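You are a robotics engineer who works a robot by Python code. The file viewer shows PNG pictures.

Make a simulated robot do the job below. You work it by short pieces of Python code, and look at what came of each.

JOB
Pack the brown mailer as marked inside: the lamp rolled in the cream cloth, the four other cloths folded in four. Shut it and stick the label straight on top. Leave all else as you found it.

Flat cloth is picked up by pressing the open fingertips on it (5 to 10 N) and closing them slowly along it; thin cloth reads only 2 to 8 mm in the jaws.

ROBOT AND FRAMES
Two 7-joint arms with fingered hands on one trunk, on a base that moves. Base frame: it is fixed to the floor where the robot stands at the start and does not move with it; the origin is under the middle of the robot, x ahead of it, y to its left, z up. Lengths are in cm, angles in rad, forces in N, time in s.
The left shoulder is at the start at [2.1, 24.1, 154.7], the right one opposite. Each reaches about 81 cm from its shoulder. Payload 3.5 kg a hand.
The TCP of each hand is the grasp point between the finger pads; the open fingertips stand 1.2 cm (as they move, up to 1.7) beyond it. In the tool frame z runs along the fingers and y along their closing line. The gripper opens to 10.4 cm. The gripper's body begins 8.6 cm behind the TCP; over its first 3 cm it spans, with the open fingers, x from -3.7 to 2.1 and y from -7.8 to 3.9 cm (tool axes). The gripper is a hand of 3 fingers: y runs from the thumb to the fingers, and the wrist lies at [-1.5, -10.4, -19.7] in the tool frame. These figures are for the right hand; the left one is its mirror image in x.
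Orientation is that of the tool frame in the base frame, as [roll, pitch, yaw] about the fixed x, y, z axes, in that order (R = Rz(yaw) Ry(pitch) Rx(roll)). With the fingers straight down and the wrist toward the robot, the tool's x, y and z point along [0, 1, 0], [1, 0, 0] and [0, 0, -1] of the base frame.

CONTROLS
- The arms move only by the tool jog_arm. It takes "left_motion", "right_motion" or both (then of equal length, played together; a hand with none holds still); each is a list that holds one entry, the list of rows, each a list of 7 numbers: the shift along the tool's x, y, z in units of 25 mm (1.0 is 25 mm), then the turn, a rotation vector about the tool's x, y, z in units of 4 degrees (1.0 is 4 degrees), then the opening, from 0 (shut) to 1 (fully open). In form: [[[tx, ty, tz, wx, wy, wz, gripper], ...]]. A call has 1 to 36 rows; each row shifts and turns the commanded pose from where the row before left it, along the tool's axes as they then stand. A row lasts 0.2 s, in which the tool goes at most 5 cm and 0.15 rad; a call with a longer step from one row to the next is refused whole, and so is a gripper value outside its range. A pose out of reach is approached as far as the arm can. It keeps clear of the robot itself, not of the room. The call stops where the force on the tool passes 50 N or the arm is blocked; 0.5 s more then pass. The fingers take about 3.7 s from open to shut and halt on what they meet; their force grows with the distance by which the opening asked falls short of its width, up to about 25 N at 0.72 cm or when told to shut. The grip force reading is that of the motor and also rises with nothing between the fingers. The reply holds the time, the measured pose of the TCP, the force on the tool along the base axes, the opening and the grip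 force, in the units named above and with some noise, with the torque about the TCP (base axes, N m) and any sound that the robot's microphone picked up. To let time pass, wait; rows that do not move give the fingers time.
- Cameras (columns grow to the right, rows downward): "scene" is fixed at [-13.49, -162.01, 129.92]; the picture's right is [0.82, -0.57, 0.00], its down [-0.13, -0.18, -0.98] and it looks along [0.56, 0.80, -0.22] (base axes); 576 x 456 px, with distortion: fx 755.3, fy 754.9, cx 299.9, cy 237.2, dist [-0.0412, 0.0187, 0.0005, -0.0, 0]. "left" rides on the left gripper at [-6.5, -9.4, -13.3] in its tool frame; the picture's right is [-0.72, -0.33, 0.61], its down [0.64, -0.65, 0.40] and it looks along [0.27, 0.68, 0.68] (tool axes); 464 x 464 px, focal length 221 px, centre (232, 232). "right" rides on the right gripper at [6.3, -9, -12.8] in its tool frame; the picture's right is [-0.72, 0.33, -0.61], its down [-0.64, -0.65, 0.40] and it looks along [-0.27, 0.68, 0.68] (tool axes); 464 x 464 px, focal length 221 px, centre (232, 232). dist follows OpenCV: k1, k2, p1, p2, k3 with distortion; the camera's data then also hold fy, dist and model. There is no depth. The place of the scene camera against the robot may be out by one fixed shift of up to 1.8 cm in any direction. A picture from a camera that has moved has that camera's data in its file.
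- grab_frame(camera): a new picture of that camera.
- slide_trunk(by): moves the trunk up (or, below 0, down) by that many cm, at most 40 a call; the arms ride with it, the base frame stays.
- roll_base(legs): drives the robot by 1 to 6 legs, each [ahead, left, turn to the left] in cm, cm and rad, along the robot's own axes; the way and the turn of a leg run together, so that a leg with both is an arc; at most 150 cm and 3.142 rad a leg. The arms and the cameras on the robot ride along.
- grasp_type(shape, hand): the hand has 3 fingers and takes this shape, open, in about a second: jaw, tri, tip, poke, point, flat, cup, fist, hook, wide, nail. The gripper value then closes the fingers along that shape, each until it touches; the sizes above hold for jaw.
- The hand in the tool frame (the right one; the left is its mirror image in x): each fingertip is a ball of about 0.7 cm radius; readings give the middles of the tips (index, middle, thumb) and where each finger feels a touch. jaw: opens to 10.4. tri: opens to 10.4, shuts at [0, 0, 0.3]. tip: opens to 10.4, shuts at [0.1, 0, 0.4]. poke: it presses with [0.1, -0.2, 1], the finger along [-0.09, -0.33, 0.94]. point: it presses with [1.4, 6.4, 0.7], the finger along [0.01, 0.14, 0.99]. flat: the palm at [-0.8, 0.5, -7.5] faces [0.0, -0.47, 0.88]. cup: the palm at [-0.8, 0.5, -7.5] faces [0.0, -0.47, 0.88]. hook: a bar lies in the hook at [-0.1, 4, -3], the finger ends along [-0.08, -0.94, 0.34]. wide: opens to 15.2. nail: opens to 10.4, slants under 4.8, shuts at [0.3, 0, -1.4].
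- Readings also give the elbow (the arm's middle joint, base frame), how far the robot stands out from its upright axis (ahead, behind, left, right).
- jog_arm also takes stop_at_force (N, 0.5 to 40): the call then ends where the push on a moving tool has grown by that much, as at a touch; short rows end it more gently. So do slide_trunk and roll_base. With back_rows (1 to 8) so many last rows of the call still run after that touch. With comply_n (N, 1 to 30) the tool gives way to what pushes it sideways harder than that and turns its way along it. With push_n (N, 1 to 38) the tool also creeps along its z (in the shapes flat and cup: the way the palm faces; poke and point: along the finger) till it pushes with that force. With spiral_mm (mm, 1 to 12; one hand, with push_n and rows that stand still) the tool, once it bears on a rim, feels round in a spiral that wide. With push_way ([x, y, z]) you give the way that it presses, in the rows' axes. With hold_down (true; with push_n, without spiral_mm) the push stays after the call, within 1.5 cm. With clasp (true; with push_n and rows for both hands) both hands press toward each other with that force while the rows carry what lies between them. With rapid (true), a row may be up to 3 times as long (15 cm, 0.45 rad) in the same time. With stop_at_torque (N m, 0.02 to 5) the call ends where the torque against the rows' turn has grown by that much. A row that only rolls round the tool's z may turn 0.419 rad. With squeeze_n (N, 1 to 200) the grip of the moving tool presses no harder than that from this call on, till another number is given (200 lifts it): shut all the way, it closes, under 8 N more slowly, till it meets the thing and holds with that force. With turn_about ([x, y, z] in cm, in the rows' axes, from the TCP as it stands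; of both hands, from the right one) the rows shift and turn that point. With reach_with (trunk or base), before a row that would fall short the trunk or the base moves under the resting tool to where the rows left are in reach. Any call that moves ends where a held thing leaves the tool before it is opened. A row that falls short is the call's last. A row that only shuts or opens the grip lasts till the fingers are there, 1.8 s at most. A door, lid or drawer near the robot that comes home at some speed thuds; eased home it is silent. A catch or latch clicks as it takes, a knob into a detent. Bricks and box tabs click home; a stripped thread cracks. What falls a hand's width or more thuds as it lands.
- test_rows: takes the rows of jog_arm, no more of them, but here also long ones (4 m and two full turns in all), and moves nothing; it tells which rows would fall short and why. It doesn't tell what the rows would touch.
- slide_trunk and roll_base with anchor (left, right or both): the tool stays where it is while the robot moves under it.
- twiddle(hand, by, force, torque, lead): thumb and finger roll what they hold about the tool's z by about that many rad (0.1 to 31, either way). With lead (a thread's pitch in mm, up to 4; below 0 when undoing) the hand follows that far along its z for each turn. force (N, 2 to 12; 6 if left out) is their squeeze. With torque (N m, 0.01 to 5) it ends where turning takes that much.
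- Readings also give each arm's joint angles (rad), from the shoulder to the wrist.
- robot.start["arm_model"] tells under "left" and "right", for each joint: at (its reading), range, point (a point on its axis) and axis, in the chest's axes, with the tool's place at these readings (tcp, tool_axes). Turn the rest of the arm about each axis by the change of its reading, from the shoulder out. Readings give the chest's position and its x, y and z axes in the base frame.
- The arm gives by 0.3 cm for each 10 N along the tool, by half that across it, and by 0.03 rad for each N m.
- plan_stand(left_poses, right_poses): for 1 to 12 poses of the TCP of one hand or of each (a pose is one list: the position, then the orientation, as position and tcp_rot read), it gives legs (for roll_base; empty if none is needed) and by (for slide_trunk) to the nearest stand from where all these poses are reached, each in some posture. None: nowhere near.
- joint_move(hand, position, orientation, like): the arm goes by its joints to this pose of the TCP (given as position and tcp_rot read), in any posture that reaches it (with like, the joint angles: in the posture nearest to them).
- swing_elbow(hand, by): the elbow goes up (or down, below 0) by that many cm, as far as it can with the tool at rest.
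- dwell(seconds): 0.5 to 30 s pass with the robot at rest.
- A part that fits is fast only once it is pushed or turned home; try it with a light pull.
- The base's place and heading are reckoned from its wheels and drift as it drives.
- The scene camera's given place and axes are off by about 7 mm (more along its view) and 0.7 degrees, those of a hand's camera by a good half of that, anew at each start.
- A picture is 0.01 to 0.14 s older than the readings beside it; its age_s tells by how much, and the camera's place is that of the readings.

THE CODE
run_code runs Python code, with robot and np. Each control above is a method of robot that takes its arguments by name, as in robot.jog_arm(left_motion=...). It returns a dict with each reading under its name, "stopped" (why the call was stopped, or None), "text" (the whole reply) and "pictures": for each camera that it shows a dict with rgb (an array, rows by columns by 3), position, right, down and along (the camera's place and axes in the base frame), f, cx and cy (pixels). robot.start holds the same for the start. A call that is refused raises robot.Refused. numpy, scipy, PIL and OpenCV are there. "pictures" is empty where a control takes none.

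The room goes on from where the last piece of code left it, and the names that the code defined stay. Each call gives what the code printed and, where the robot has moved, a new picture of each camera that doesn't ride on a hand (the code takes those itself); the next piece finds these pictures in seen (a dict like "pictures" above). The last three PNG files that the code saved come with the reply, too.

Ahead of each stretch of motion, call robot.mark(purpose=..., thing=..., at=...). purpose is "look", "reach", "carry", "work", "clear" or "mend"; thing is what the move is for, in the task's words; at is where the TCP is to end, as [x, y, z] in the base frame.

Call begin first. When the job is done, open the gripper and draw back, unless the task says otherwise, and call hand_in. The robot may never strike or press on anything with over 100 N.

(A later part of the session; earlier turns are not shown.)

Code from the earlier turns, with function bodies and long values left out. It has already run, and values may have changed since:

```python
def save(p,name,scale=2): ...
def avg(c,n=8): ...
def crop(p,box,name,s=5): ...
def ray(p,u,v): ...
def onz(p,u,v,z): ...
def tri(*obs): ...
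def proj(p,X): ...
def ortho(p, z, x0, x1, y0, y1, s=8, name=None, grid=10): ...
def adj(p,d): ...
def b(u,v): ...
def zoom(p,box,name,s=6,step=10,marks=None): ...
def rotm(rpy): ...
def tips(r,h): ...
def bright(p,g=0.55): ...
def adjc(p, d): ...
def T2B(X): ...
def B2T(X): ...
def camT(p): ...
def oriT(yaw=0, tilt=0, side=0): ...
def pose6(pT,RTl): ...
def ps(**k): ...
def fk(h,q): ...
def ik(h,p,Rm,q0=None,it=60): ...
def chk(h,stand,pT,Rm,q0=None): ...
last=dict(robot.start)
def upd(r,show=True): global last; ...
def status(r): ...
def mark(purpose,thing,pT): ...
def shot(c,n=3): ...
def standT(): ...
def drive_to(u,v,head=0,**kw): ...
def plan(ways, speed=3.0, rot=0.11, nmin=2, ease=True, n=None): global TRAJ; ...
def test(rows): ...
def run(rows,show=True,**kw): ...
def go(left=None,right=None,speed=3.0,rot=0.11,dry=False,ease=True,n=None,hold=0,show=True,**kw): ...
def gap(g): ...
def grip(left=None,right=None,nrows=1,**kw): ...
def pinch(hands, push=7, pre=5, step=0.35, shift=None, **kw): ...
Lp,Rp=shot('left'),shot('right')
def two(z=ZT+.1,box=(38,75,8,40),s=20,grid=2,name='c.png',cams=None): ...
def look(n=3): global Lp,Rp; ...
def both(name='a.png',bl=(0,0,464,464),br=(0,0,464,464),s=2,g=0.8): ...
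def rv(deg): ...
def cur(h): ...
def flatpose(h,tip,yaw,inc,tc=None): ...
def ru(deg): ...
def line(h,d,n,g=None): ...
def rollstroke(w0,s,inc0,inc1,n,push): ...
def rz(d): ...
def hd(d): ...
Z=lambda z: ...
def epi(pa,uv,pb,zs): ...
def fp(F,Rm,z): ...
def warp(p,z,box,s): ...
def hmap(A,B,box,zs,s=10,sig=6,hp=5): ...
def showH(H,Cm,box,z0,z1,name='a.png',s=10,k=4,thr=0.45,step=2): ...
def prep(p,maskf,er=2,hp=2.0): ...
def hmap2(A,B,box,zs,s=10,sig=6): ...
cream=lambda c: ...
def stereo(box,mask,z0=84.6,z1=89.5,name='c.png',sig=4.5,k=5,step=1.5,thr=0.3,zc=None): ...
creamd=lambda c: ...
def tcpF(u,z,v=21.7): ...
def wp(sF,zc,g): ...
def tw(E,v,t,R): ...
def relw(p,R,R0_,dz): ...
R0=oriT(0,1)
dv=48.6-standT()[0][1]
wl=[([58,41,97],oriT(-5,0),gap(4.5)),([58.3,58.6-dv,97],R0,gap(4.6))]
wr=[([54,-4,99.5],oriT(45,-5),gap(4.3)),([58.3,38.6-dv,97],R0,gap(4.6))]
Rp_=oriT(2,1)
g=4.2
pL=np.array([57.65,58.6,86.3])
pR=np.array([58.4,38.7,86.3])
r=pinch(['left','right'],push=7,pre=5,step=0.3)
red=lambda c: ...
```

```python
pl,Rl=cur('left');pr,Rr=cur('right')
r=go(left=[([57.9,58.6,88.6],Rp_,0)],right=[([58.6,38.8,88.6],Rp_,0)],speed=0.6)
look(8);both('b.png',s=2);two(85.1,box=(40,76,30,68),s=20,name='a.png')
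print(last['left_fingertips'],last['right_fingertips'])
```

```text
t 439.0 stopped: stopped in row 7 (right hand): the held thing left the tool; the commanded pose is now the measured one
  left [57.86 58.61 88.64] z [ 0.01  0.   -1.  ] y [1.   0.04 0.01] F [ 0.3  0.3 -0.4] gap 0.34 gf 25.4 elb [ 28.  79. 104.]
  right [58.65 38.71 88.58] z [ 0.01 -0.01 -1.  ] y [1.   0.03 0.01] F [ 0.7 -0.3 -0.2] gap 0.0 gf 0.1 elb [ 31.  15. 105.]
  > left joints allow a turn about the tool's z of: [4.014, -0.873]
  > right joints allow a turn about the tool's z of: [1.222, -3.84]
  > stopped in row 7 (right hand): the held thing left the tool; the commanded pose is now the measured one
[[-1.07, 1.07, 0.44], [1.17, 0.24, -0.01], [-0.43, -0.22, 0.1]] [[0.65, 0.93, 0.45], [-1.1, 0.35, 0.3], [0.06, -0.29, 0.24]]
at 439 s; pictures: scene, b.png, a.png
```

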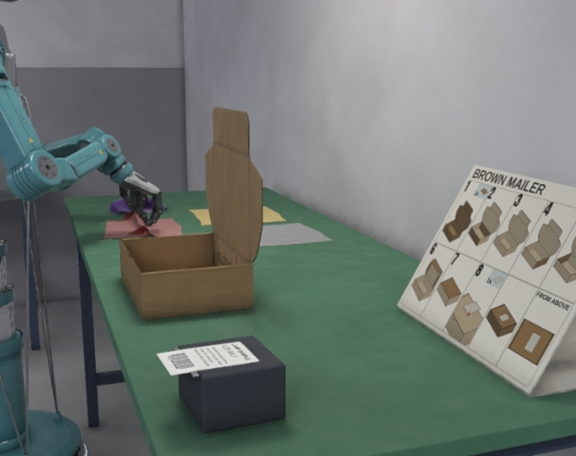

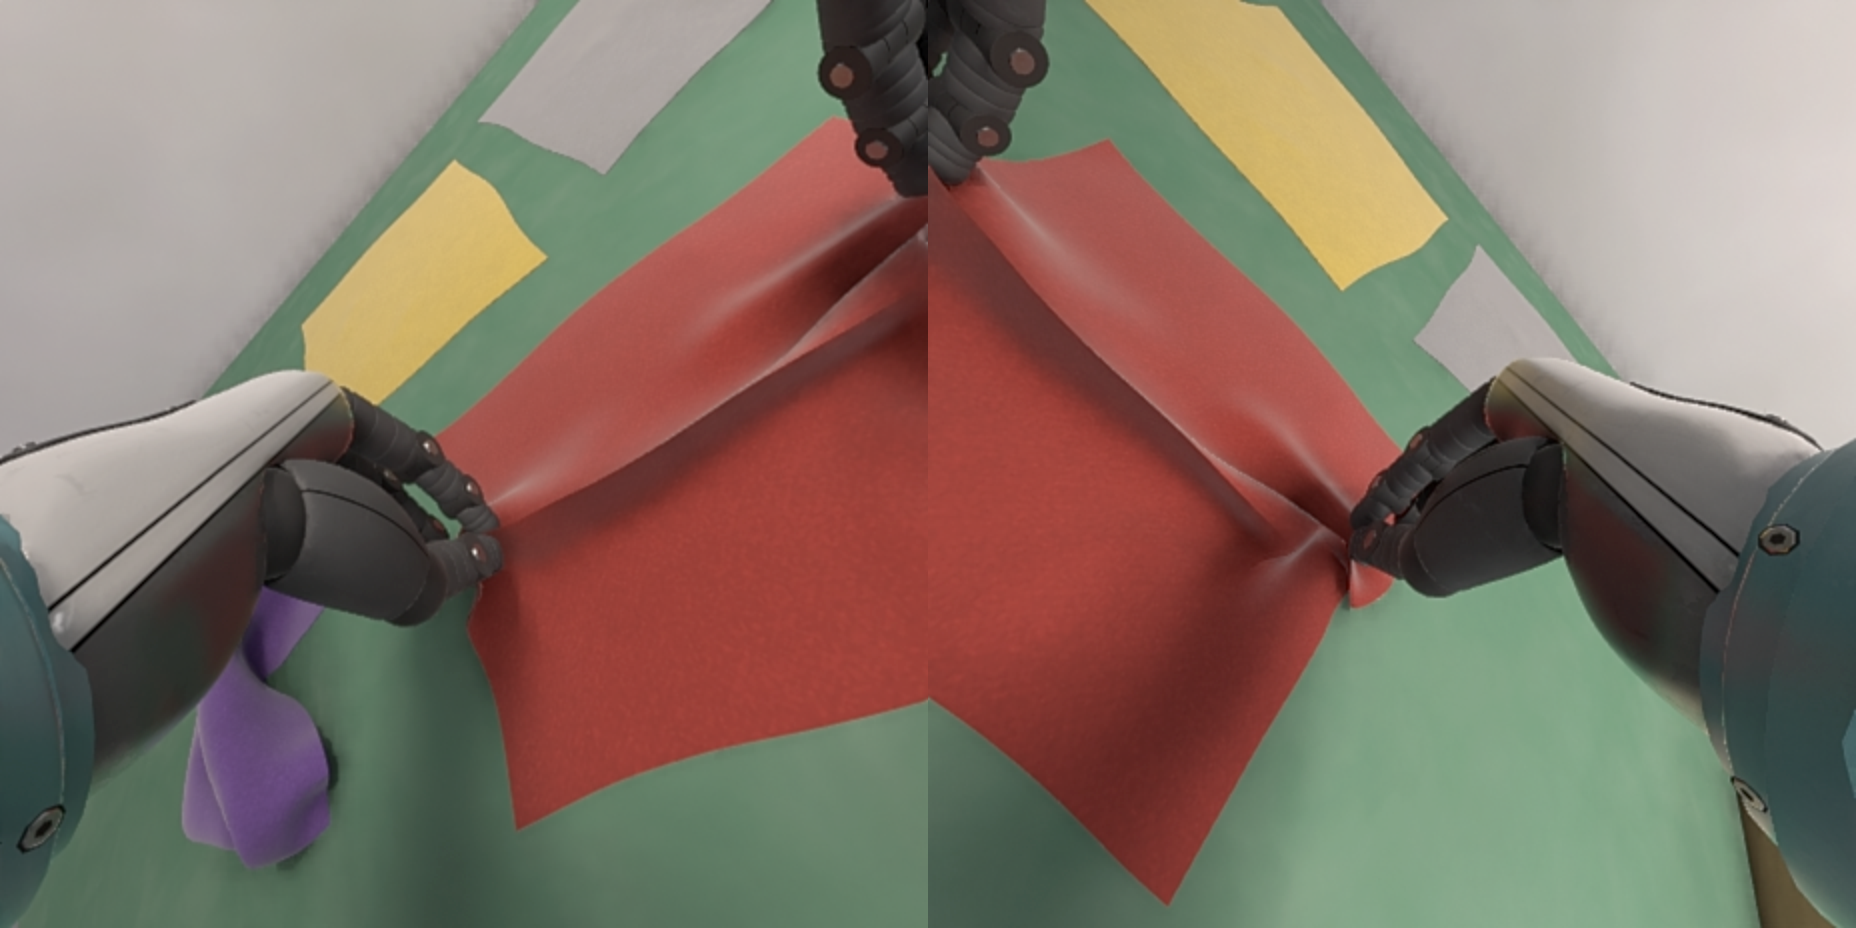

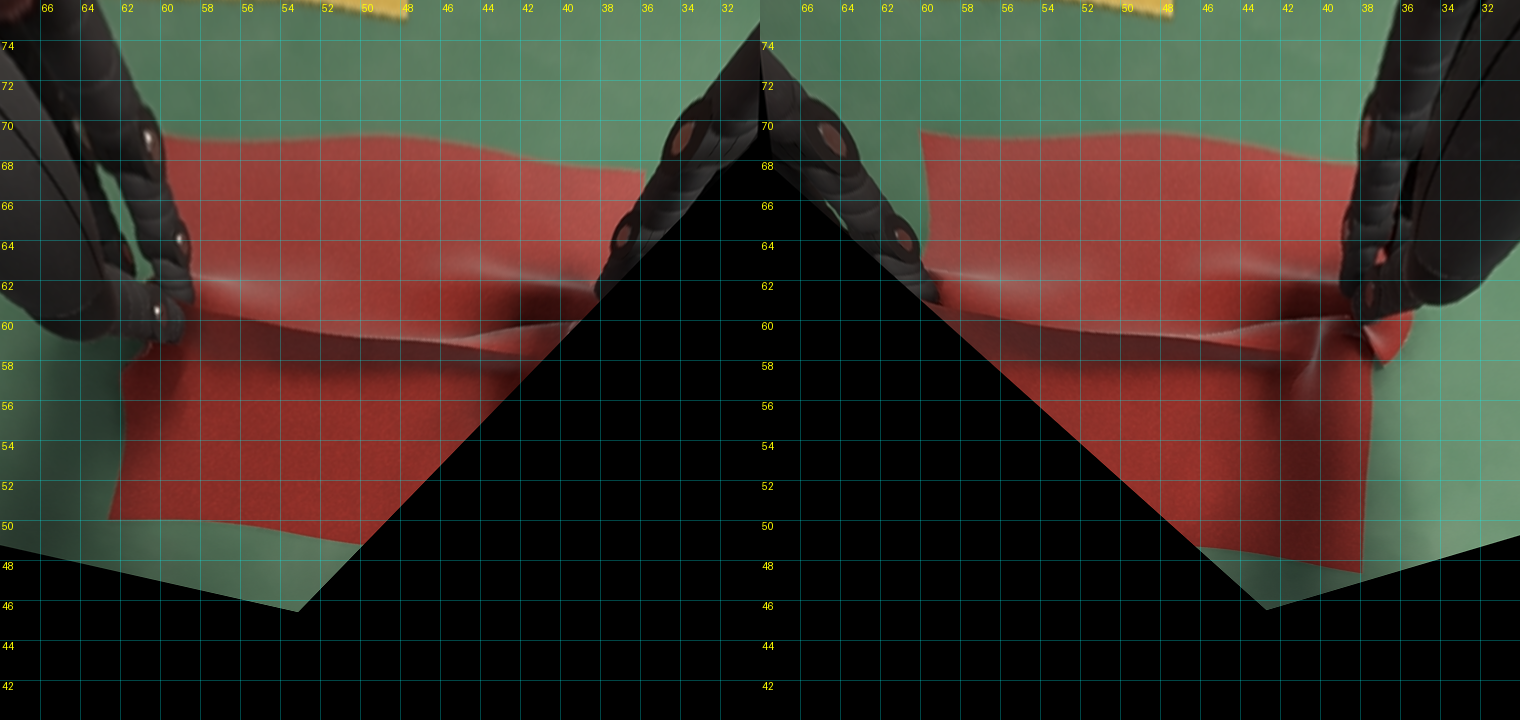

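```python
look(12)
zoom(bright(Rp,0.55),(130,190,260,330),'r.png',s=8,step=0)
zoom(bright(Lp,0.55),(340,40,464,200),'l.png',s=7,step=0)
two(86,box=(52,68,33,49),s=45,name='a.png',grid=1,cams=(bright(Lp,0.6),bright(Rp,0.6)))
```

```text
at 439 s; pictures: r.png, l.png, a.png
```

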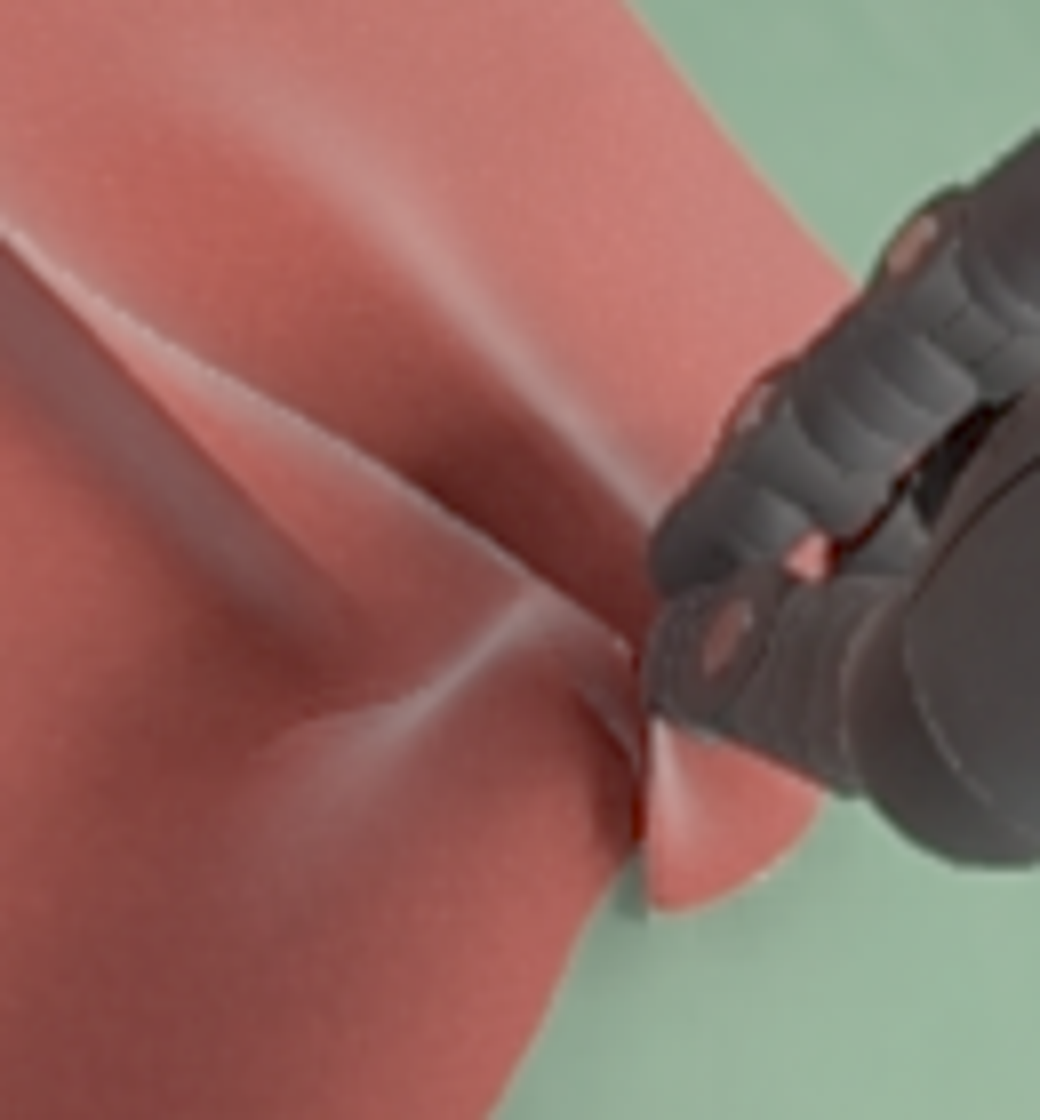

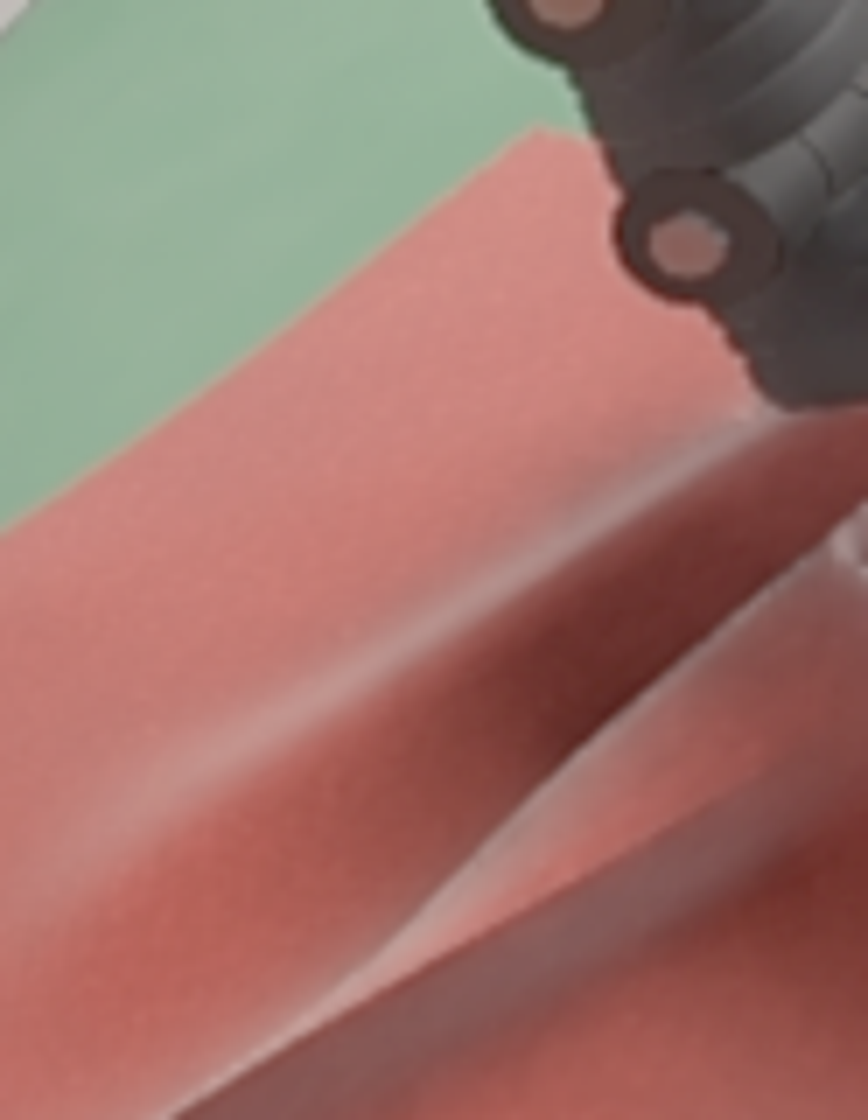

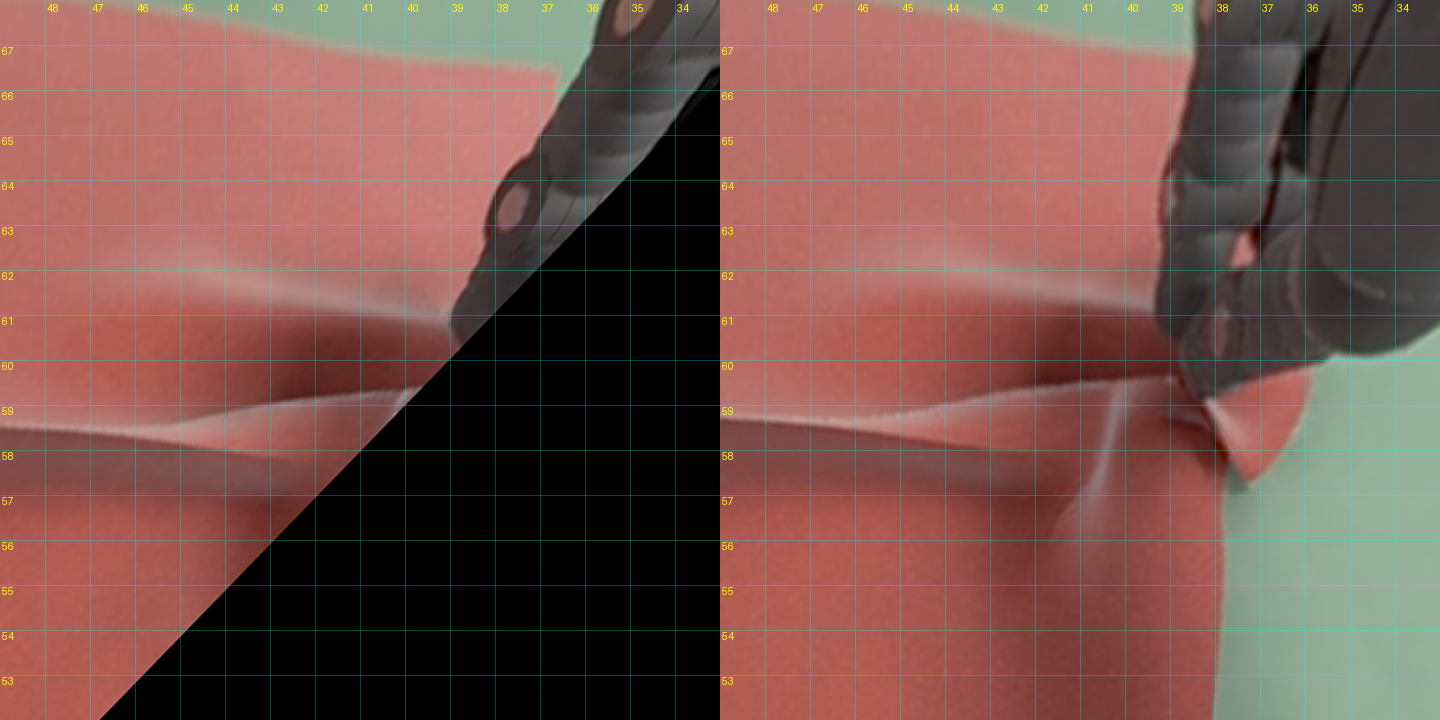

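```python
pR=np.array([59.15,40.7,86.25]);g=2.0
mark('mend','red cloth',pR)
r=go(right=[(pR+[0,0,1.8],Rp_,gap(g)),(pR,Rp_,gap(g))],speed=0.8,hold=1)
print(last['right_fingertips'])
look(8);both('b.png',(340,40,464,200),(130,190,260,330),s=6,g=0.55)
```

```text
t 441.0 stopped: None
  left [57.86 58.6  88.64] z [ 0.01  0.   -1.  ] y [1.   0.04 0.01] F [ 0.4  0.2 -0.3] gap 0.34 gf 25.7 elb [ 28.  79. 104.]
  right [59.18 40.71 86.27] z [ 0.02  0.   -1.  ] y [1.   0.03 0.02] F [ 0.8 -0.7  0.5] gap 2.08 gf 0.0 elb [ 31.  17. 105.]
  > right joints allow a turn about the tool's z of: [1.047, -3.142]
[[0.64, 1.72, 0.39], [-1.08, 1.69, 0.45], [0.07, -1.73, 0.31]]
at 441 s; pictures: scene, b.png
```

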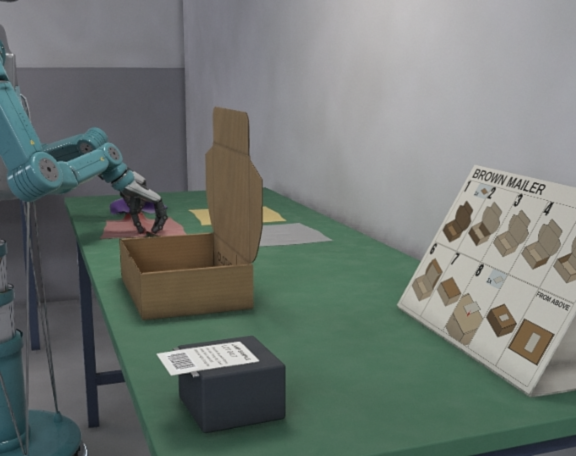

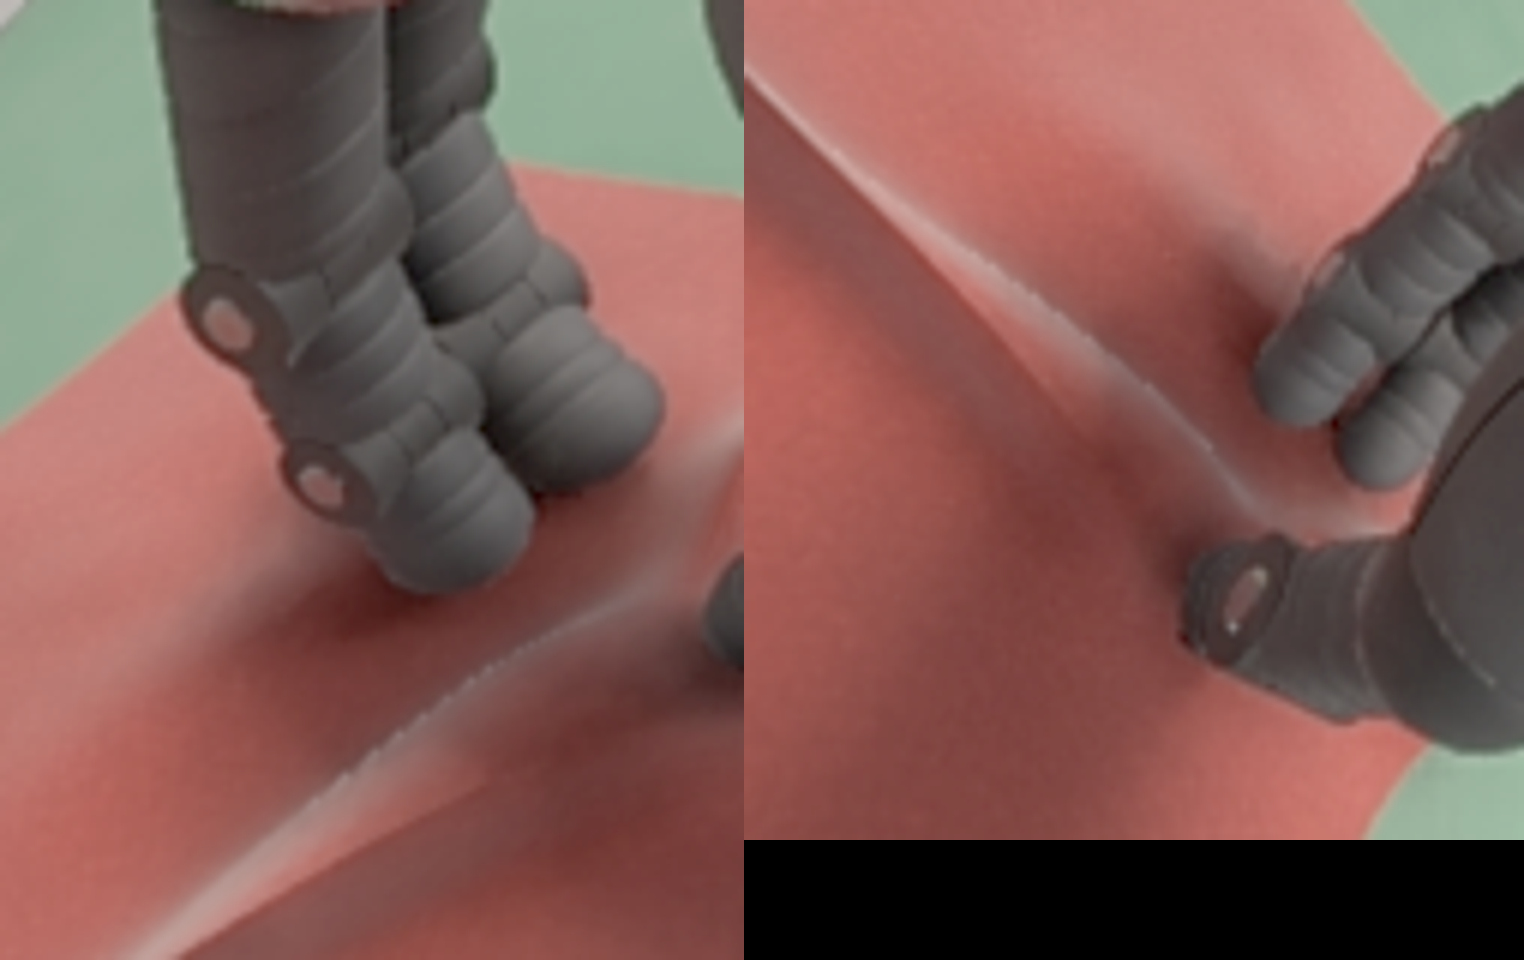

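```python
def prow(g): return [0,0,0,0,0,0,float(gap(g)) if g>0 else 0.0]
r=run({'right':[prow(2.0)]*5+[prow(1.6),prow(1.2),prow(1.2)]},push_n=5)
print(last['right_fingertips'])
look(8);both('b.png',(340,40,464,200),(130,190,260,330),s=6,g=0.55)
```

```text
t 443.9 stopped: None
  left [57.84 58.61 88.64] z [ 0.01  0.   -1.  ] y [1.   0.04 0.01] F [0.5 0.2 0. ] gap 0.34 gf 25.0 elb [ 28.  79. 104.]
  right [59.25 40.7  85.87] z [ 0.02  0.   -1.  ] y [1.   0.03 0.02] F [ 1.8 -0.5  5.5] gap 0.88 gf 1.2 elb [ 31.  17. 105.]
  > left_mean force: [0.48, 0.15, -0.34]
  > right_mean force: [0.57, -0.34, 4.57]
  > right joints allow a turn about the tool's z of: [1.047, -2.967]
[[0.59, 0.96, 0.34], [-1.03, 1.1, 0.41], [-0.07, -0.67, 0.18]]
at 444 s; pictures: scene, b.png
```

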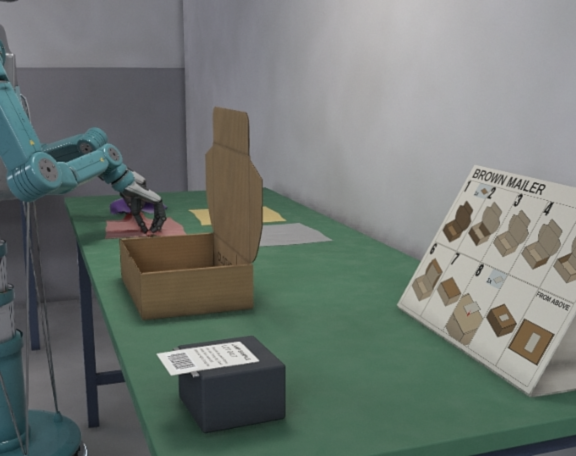

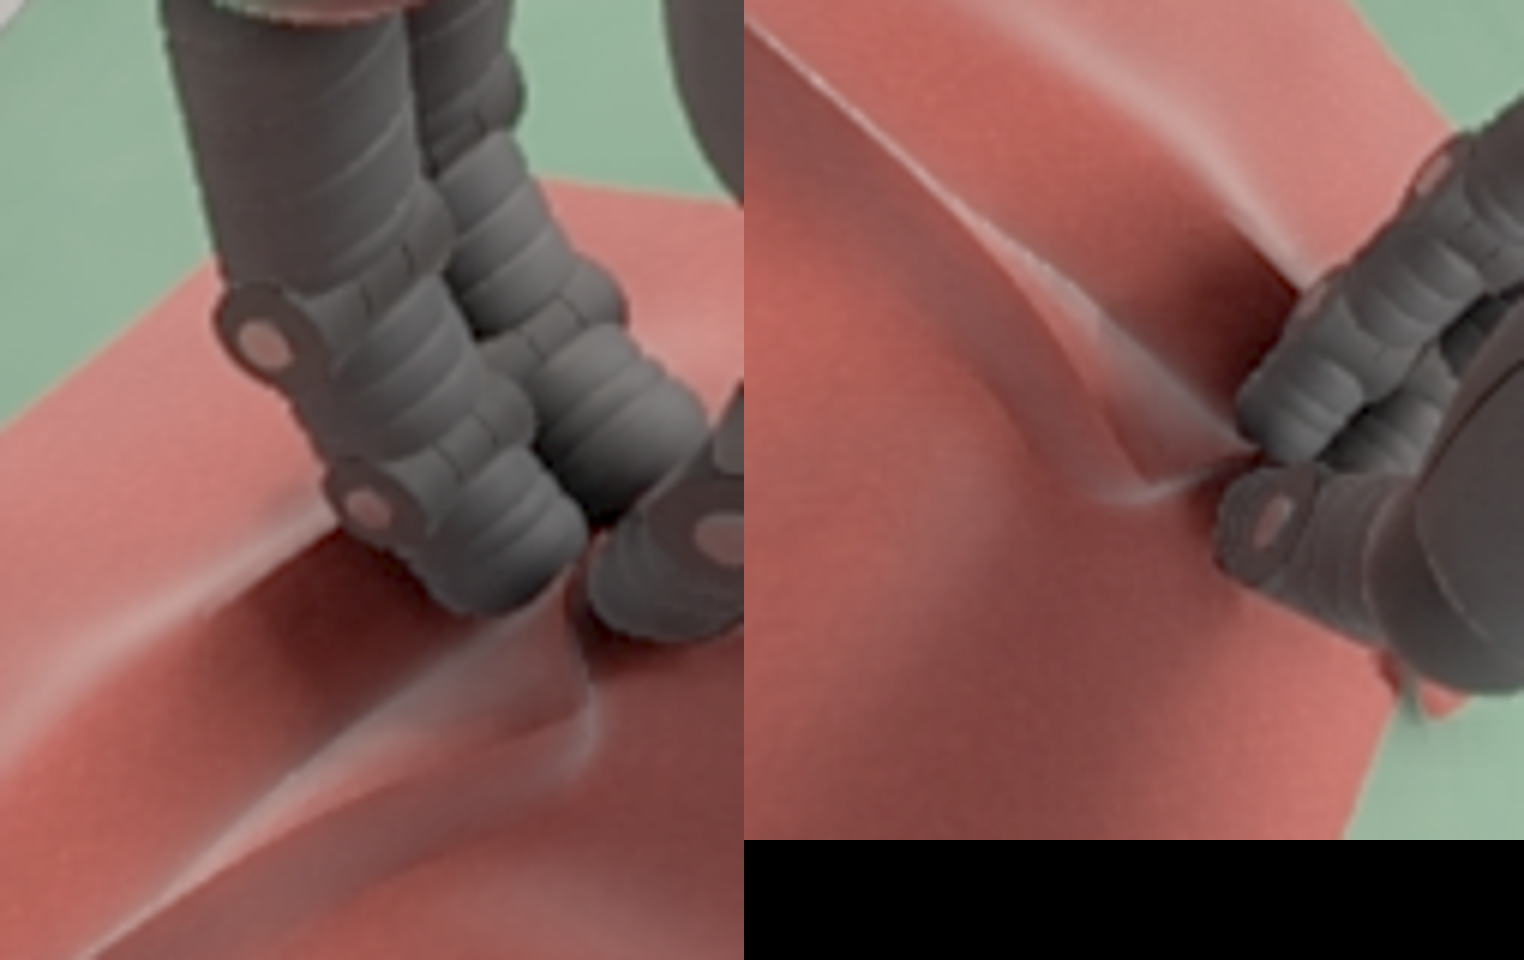

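```python
two(85.1,box=(44,72,33,53),s=30,name='a.png',grid=1,cams=(bright(Lp,0.6),bright(Rp,0.6)))
look(20);zoom(bright(Lp,0.45),(405,105,464,165),'l.png',s=16,step=0);zoom(bright(Rp,0.45),(190,240,250,300),'r.png',s=16,step=0)
```

```text
at 444 s; pictures: a.png, l.png, r.png
```

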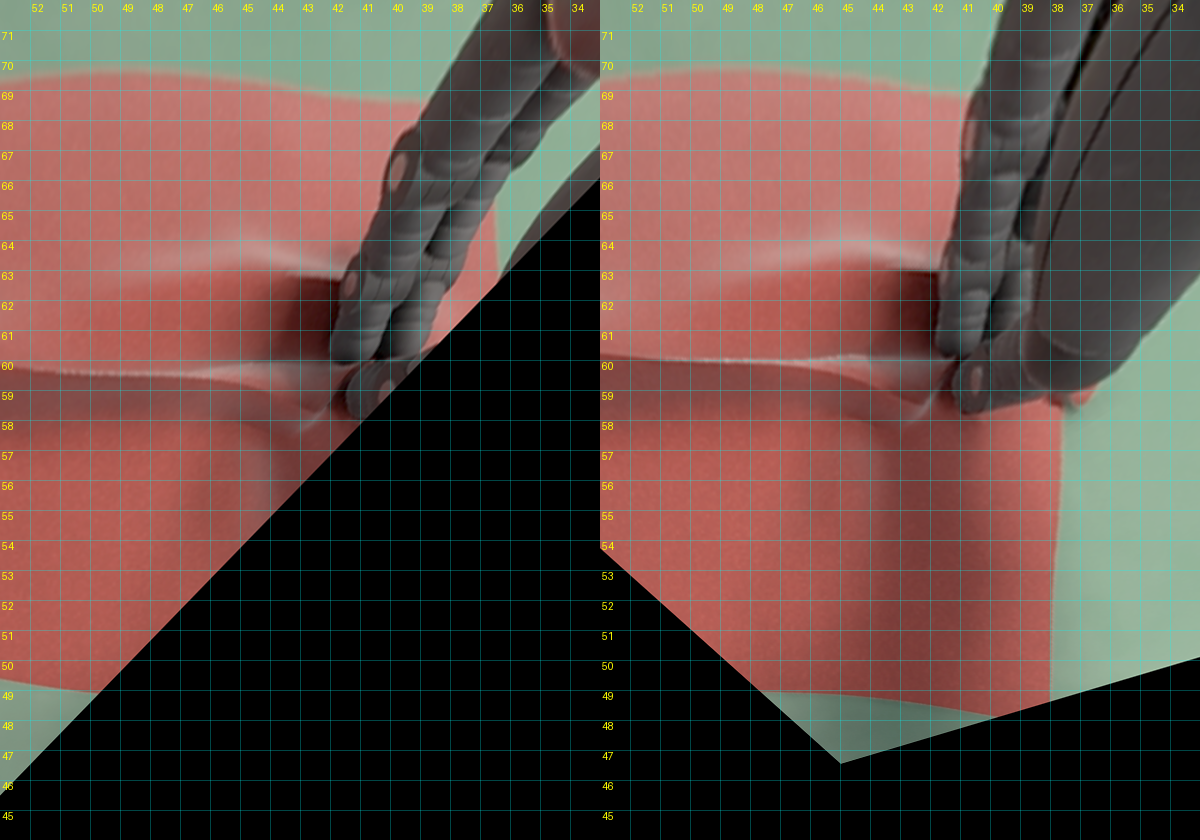

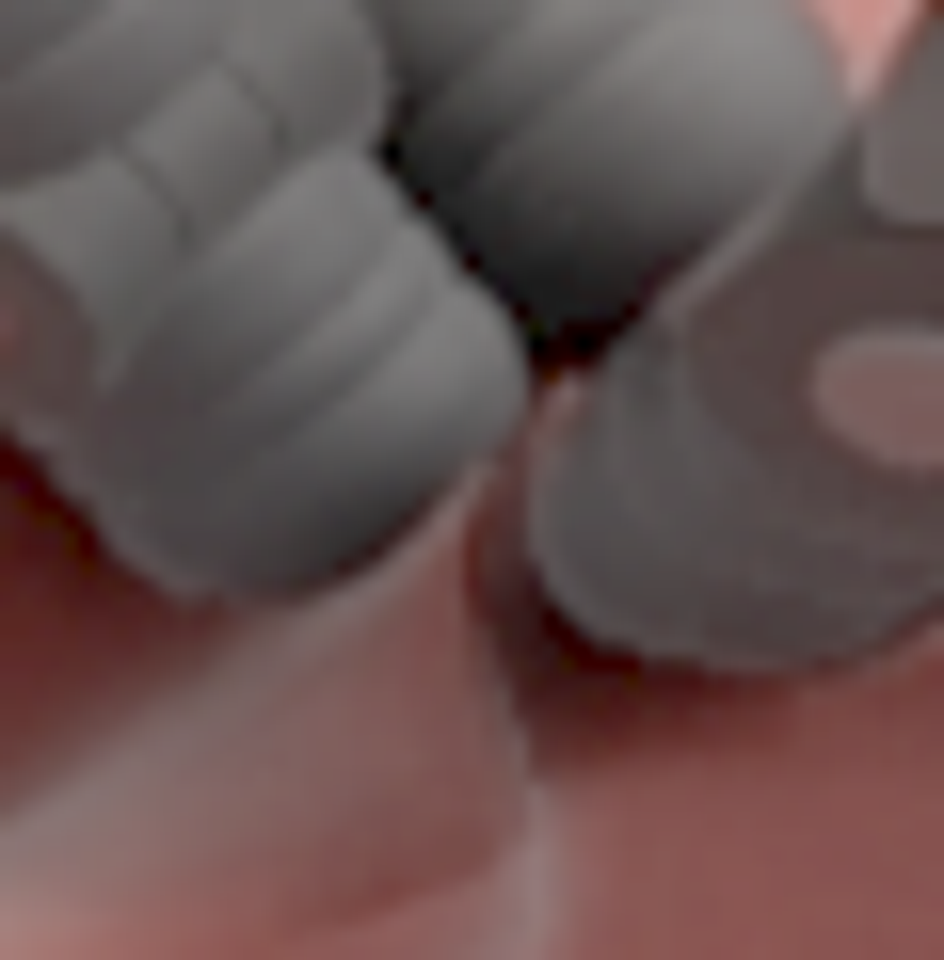

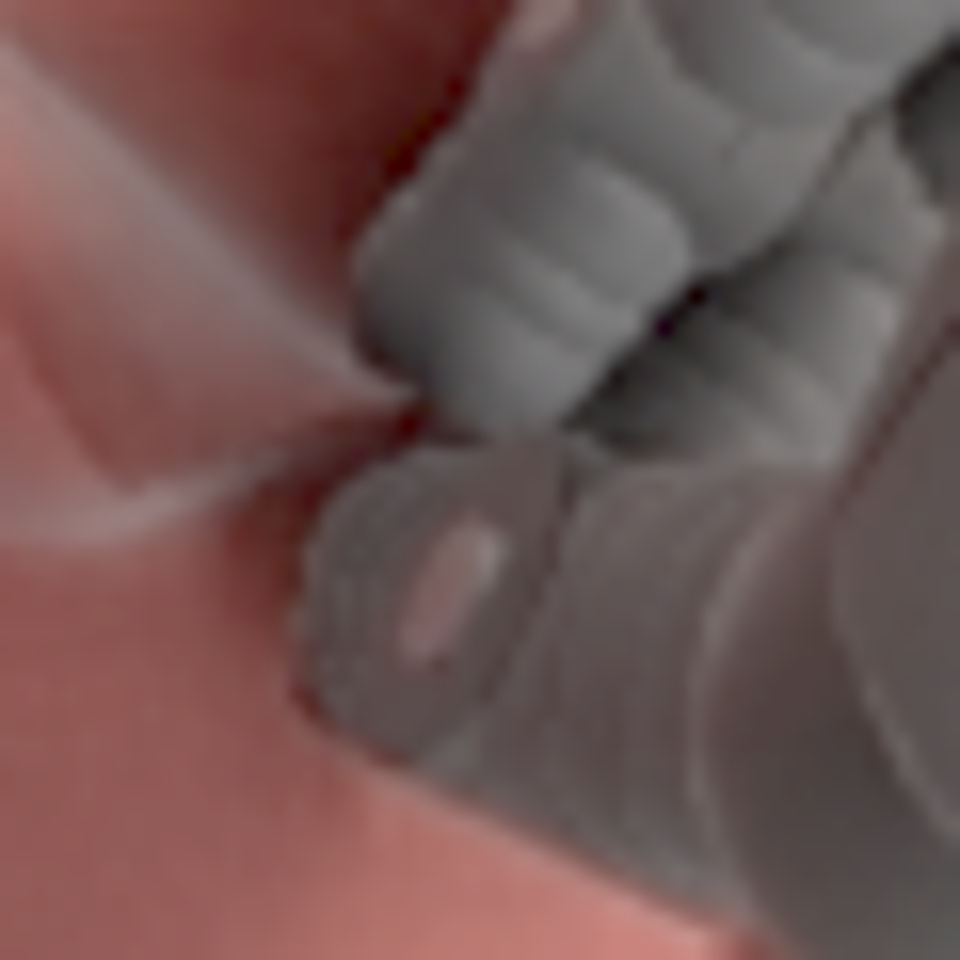

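```python
r=run({'right':[prow(0.5),prow(0),prow(0),prow(0)]},push_n=5)
print(last['right_fingertips'])
r=go(right=[([59.0,40.6,88.6],Rp_,0)],speed=0.6)
print(last['right_fingertips'])
look(8);both('b.png',(340,20,464,200),(130,190,260,330),s=6,g=0.55)
```

```text
t 445.3 stopped: None
  left [57.83 58.61 88.66] z [ 0.01  0.   -1.  ] y [1.   0.04 0.01] F [ 0.4  0.2 -0.4] gap 0.34 gf 25.0 elb [ 28.  79. 104.]
  right [59.22 40.76 85.8 ] z [ 0.02  0.   -1.  ] y [1.   0.03 0.02] F [-0.2  0.   6.3] gap 0.57 gf 25.2 elb [ 31.  17. 105.]
  > left_mean force: [0.48, 0.03, -0.32]
  > right_mean force: [0.78, -0.02, 4.47]
  > right_touch: [[0.12, 0.91, 0.87], -, [0.21, -0.8, 1.14]]
  > right joints allow a turn about the tool's z of: [1.047, -2.967]
[[0.07, 0.94, 0.26], [-0.99, 0.67, 0.22], [-0.17, -0.49, 0.1]]
t 447.1 stopped: None
  left [57.86 58.59 88.65] z [ 0.01  0.   -1.  ] y [1.   0.04 0.01] F [ 0.6 -0.3 -0.1] gap 0.34 gf 25.2 elb [ 28.  79. 104.]
  right [59.   40.59 88.68] z [ 0.02  0.   -1.  ] y [1.   0.03 0.02] F [ 1.3  0.6 -0.6] gap 0.36 gf 25.2 elb [ 31.  17. 105.]
  > right joints allow a turn about the tool's z of: [1.047, -3.84]
[[0.41, 0.9, 0.4], [-0.89, 0.62, 0.14], [-0.09, -0.44, 0.05]]
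at 447 s; pictures: scene, b.png
```

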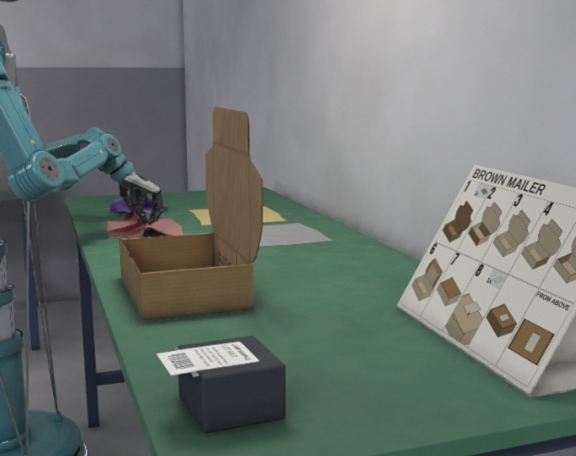

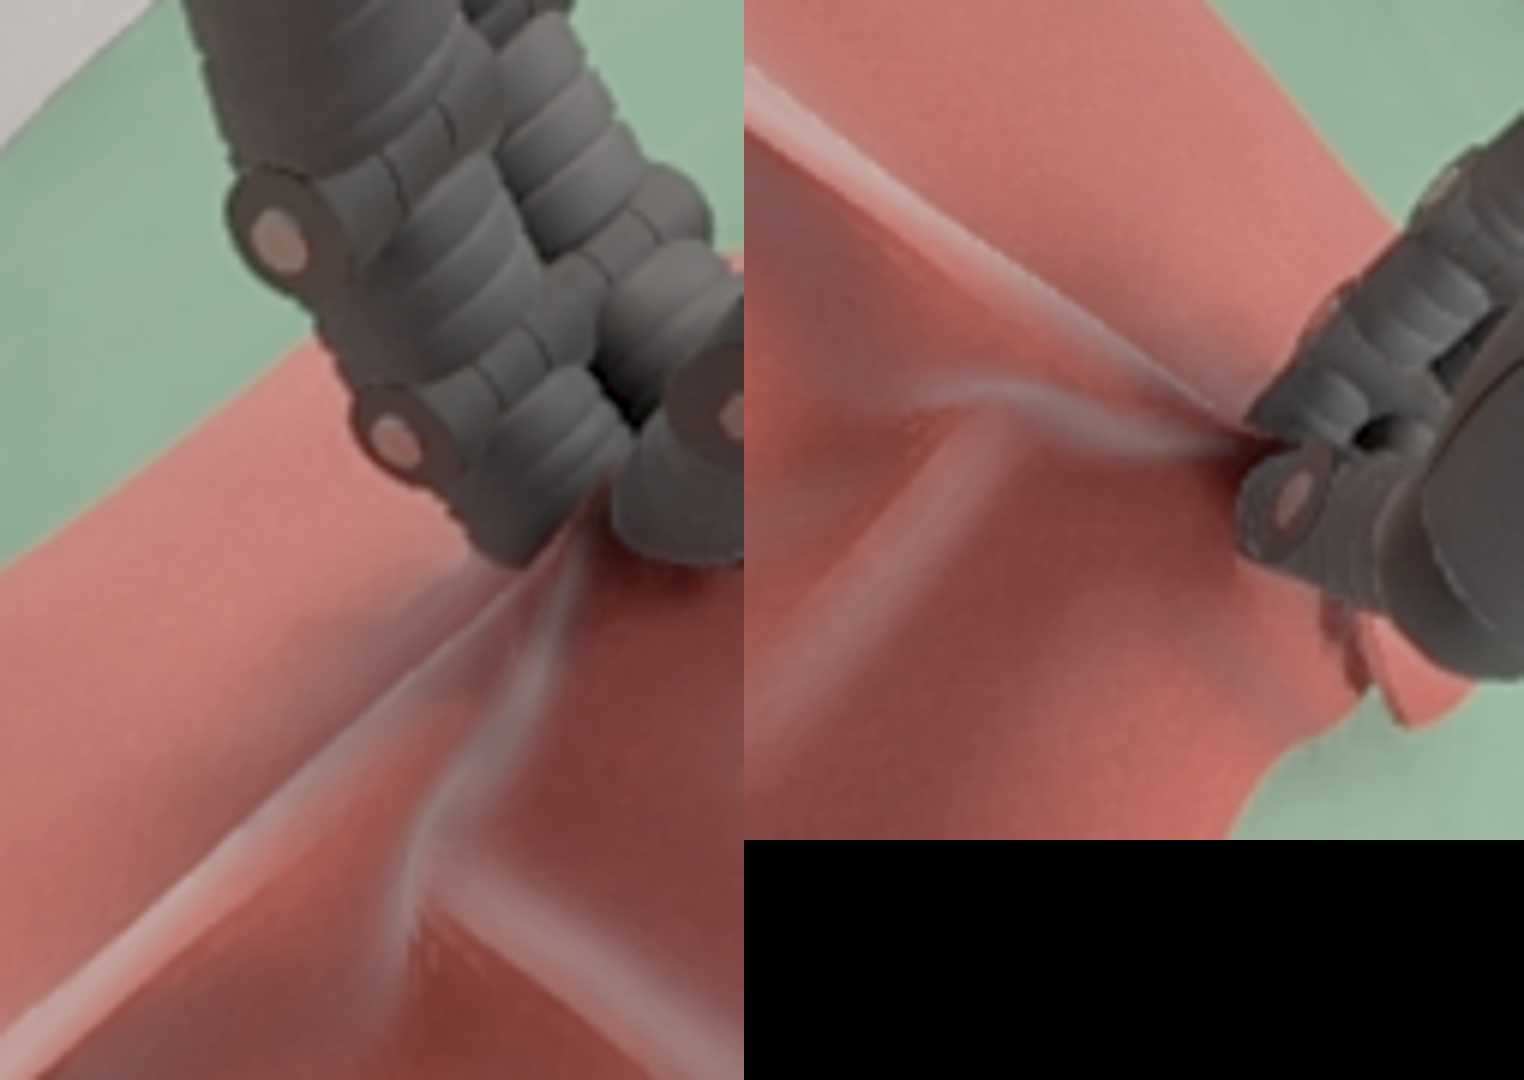

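```python
mark('work','red cloth',[57,58.7,87])
wl=[([61,58.8,93.5],oriT(1,4),0),([69,58.9,100.5],oriT(0,12),0)]
wr=[([61.5,40.3,93.5],oriT(1,4),0),([69,40.2,100.5],oriT(0,12),0)]
r=go(left=wl,right=wr,speed=1.6)
look(8);both('b.png',s=2)
S=shot('scene',8);zoom(bright(S,0.8),(120,140,230,250),'s.png',s=8,step=10)
```

```text
t 450.2 stopped: None
  left [ 69.03  58.88 100.5 ] z [ 0.21 -0.   -0.98] y [0.98 0.   0.21] F [ 0.6 -1.7 -0.2] gap 0.33 gf 24.8 elb [ 36.  78. 107.]
  right [ 69.01  40.31 100.42] z [ 0.2  -0.   -0.98] y [ 0.98 -0.    0.2 ] F [ 0.8  3.1 -0.6] gap 0.27 gf 24.8 elb [ 38.  18. 108.]
  > left joints allow a turn about the tool's z of: [3.665, -1.222]
  > right joints allow a turn about the tool's z of: [1.396, -2.967]
at 451 s; pictures: scene, b.png, s.png
```

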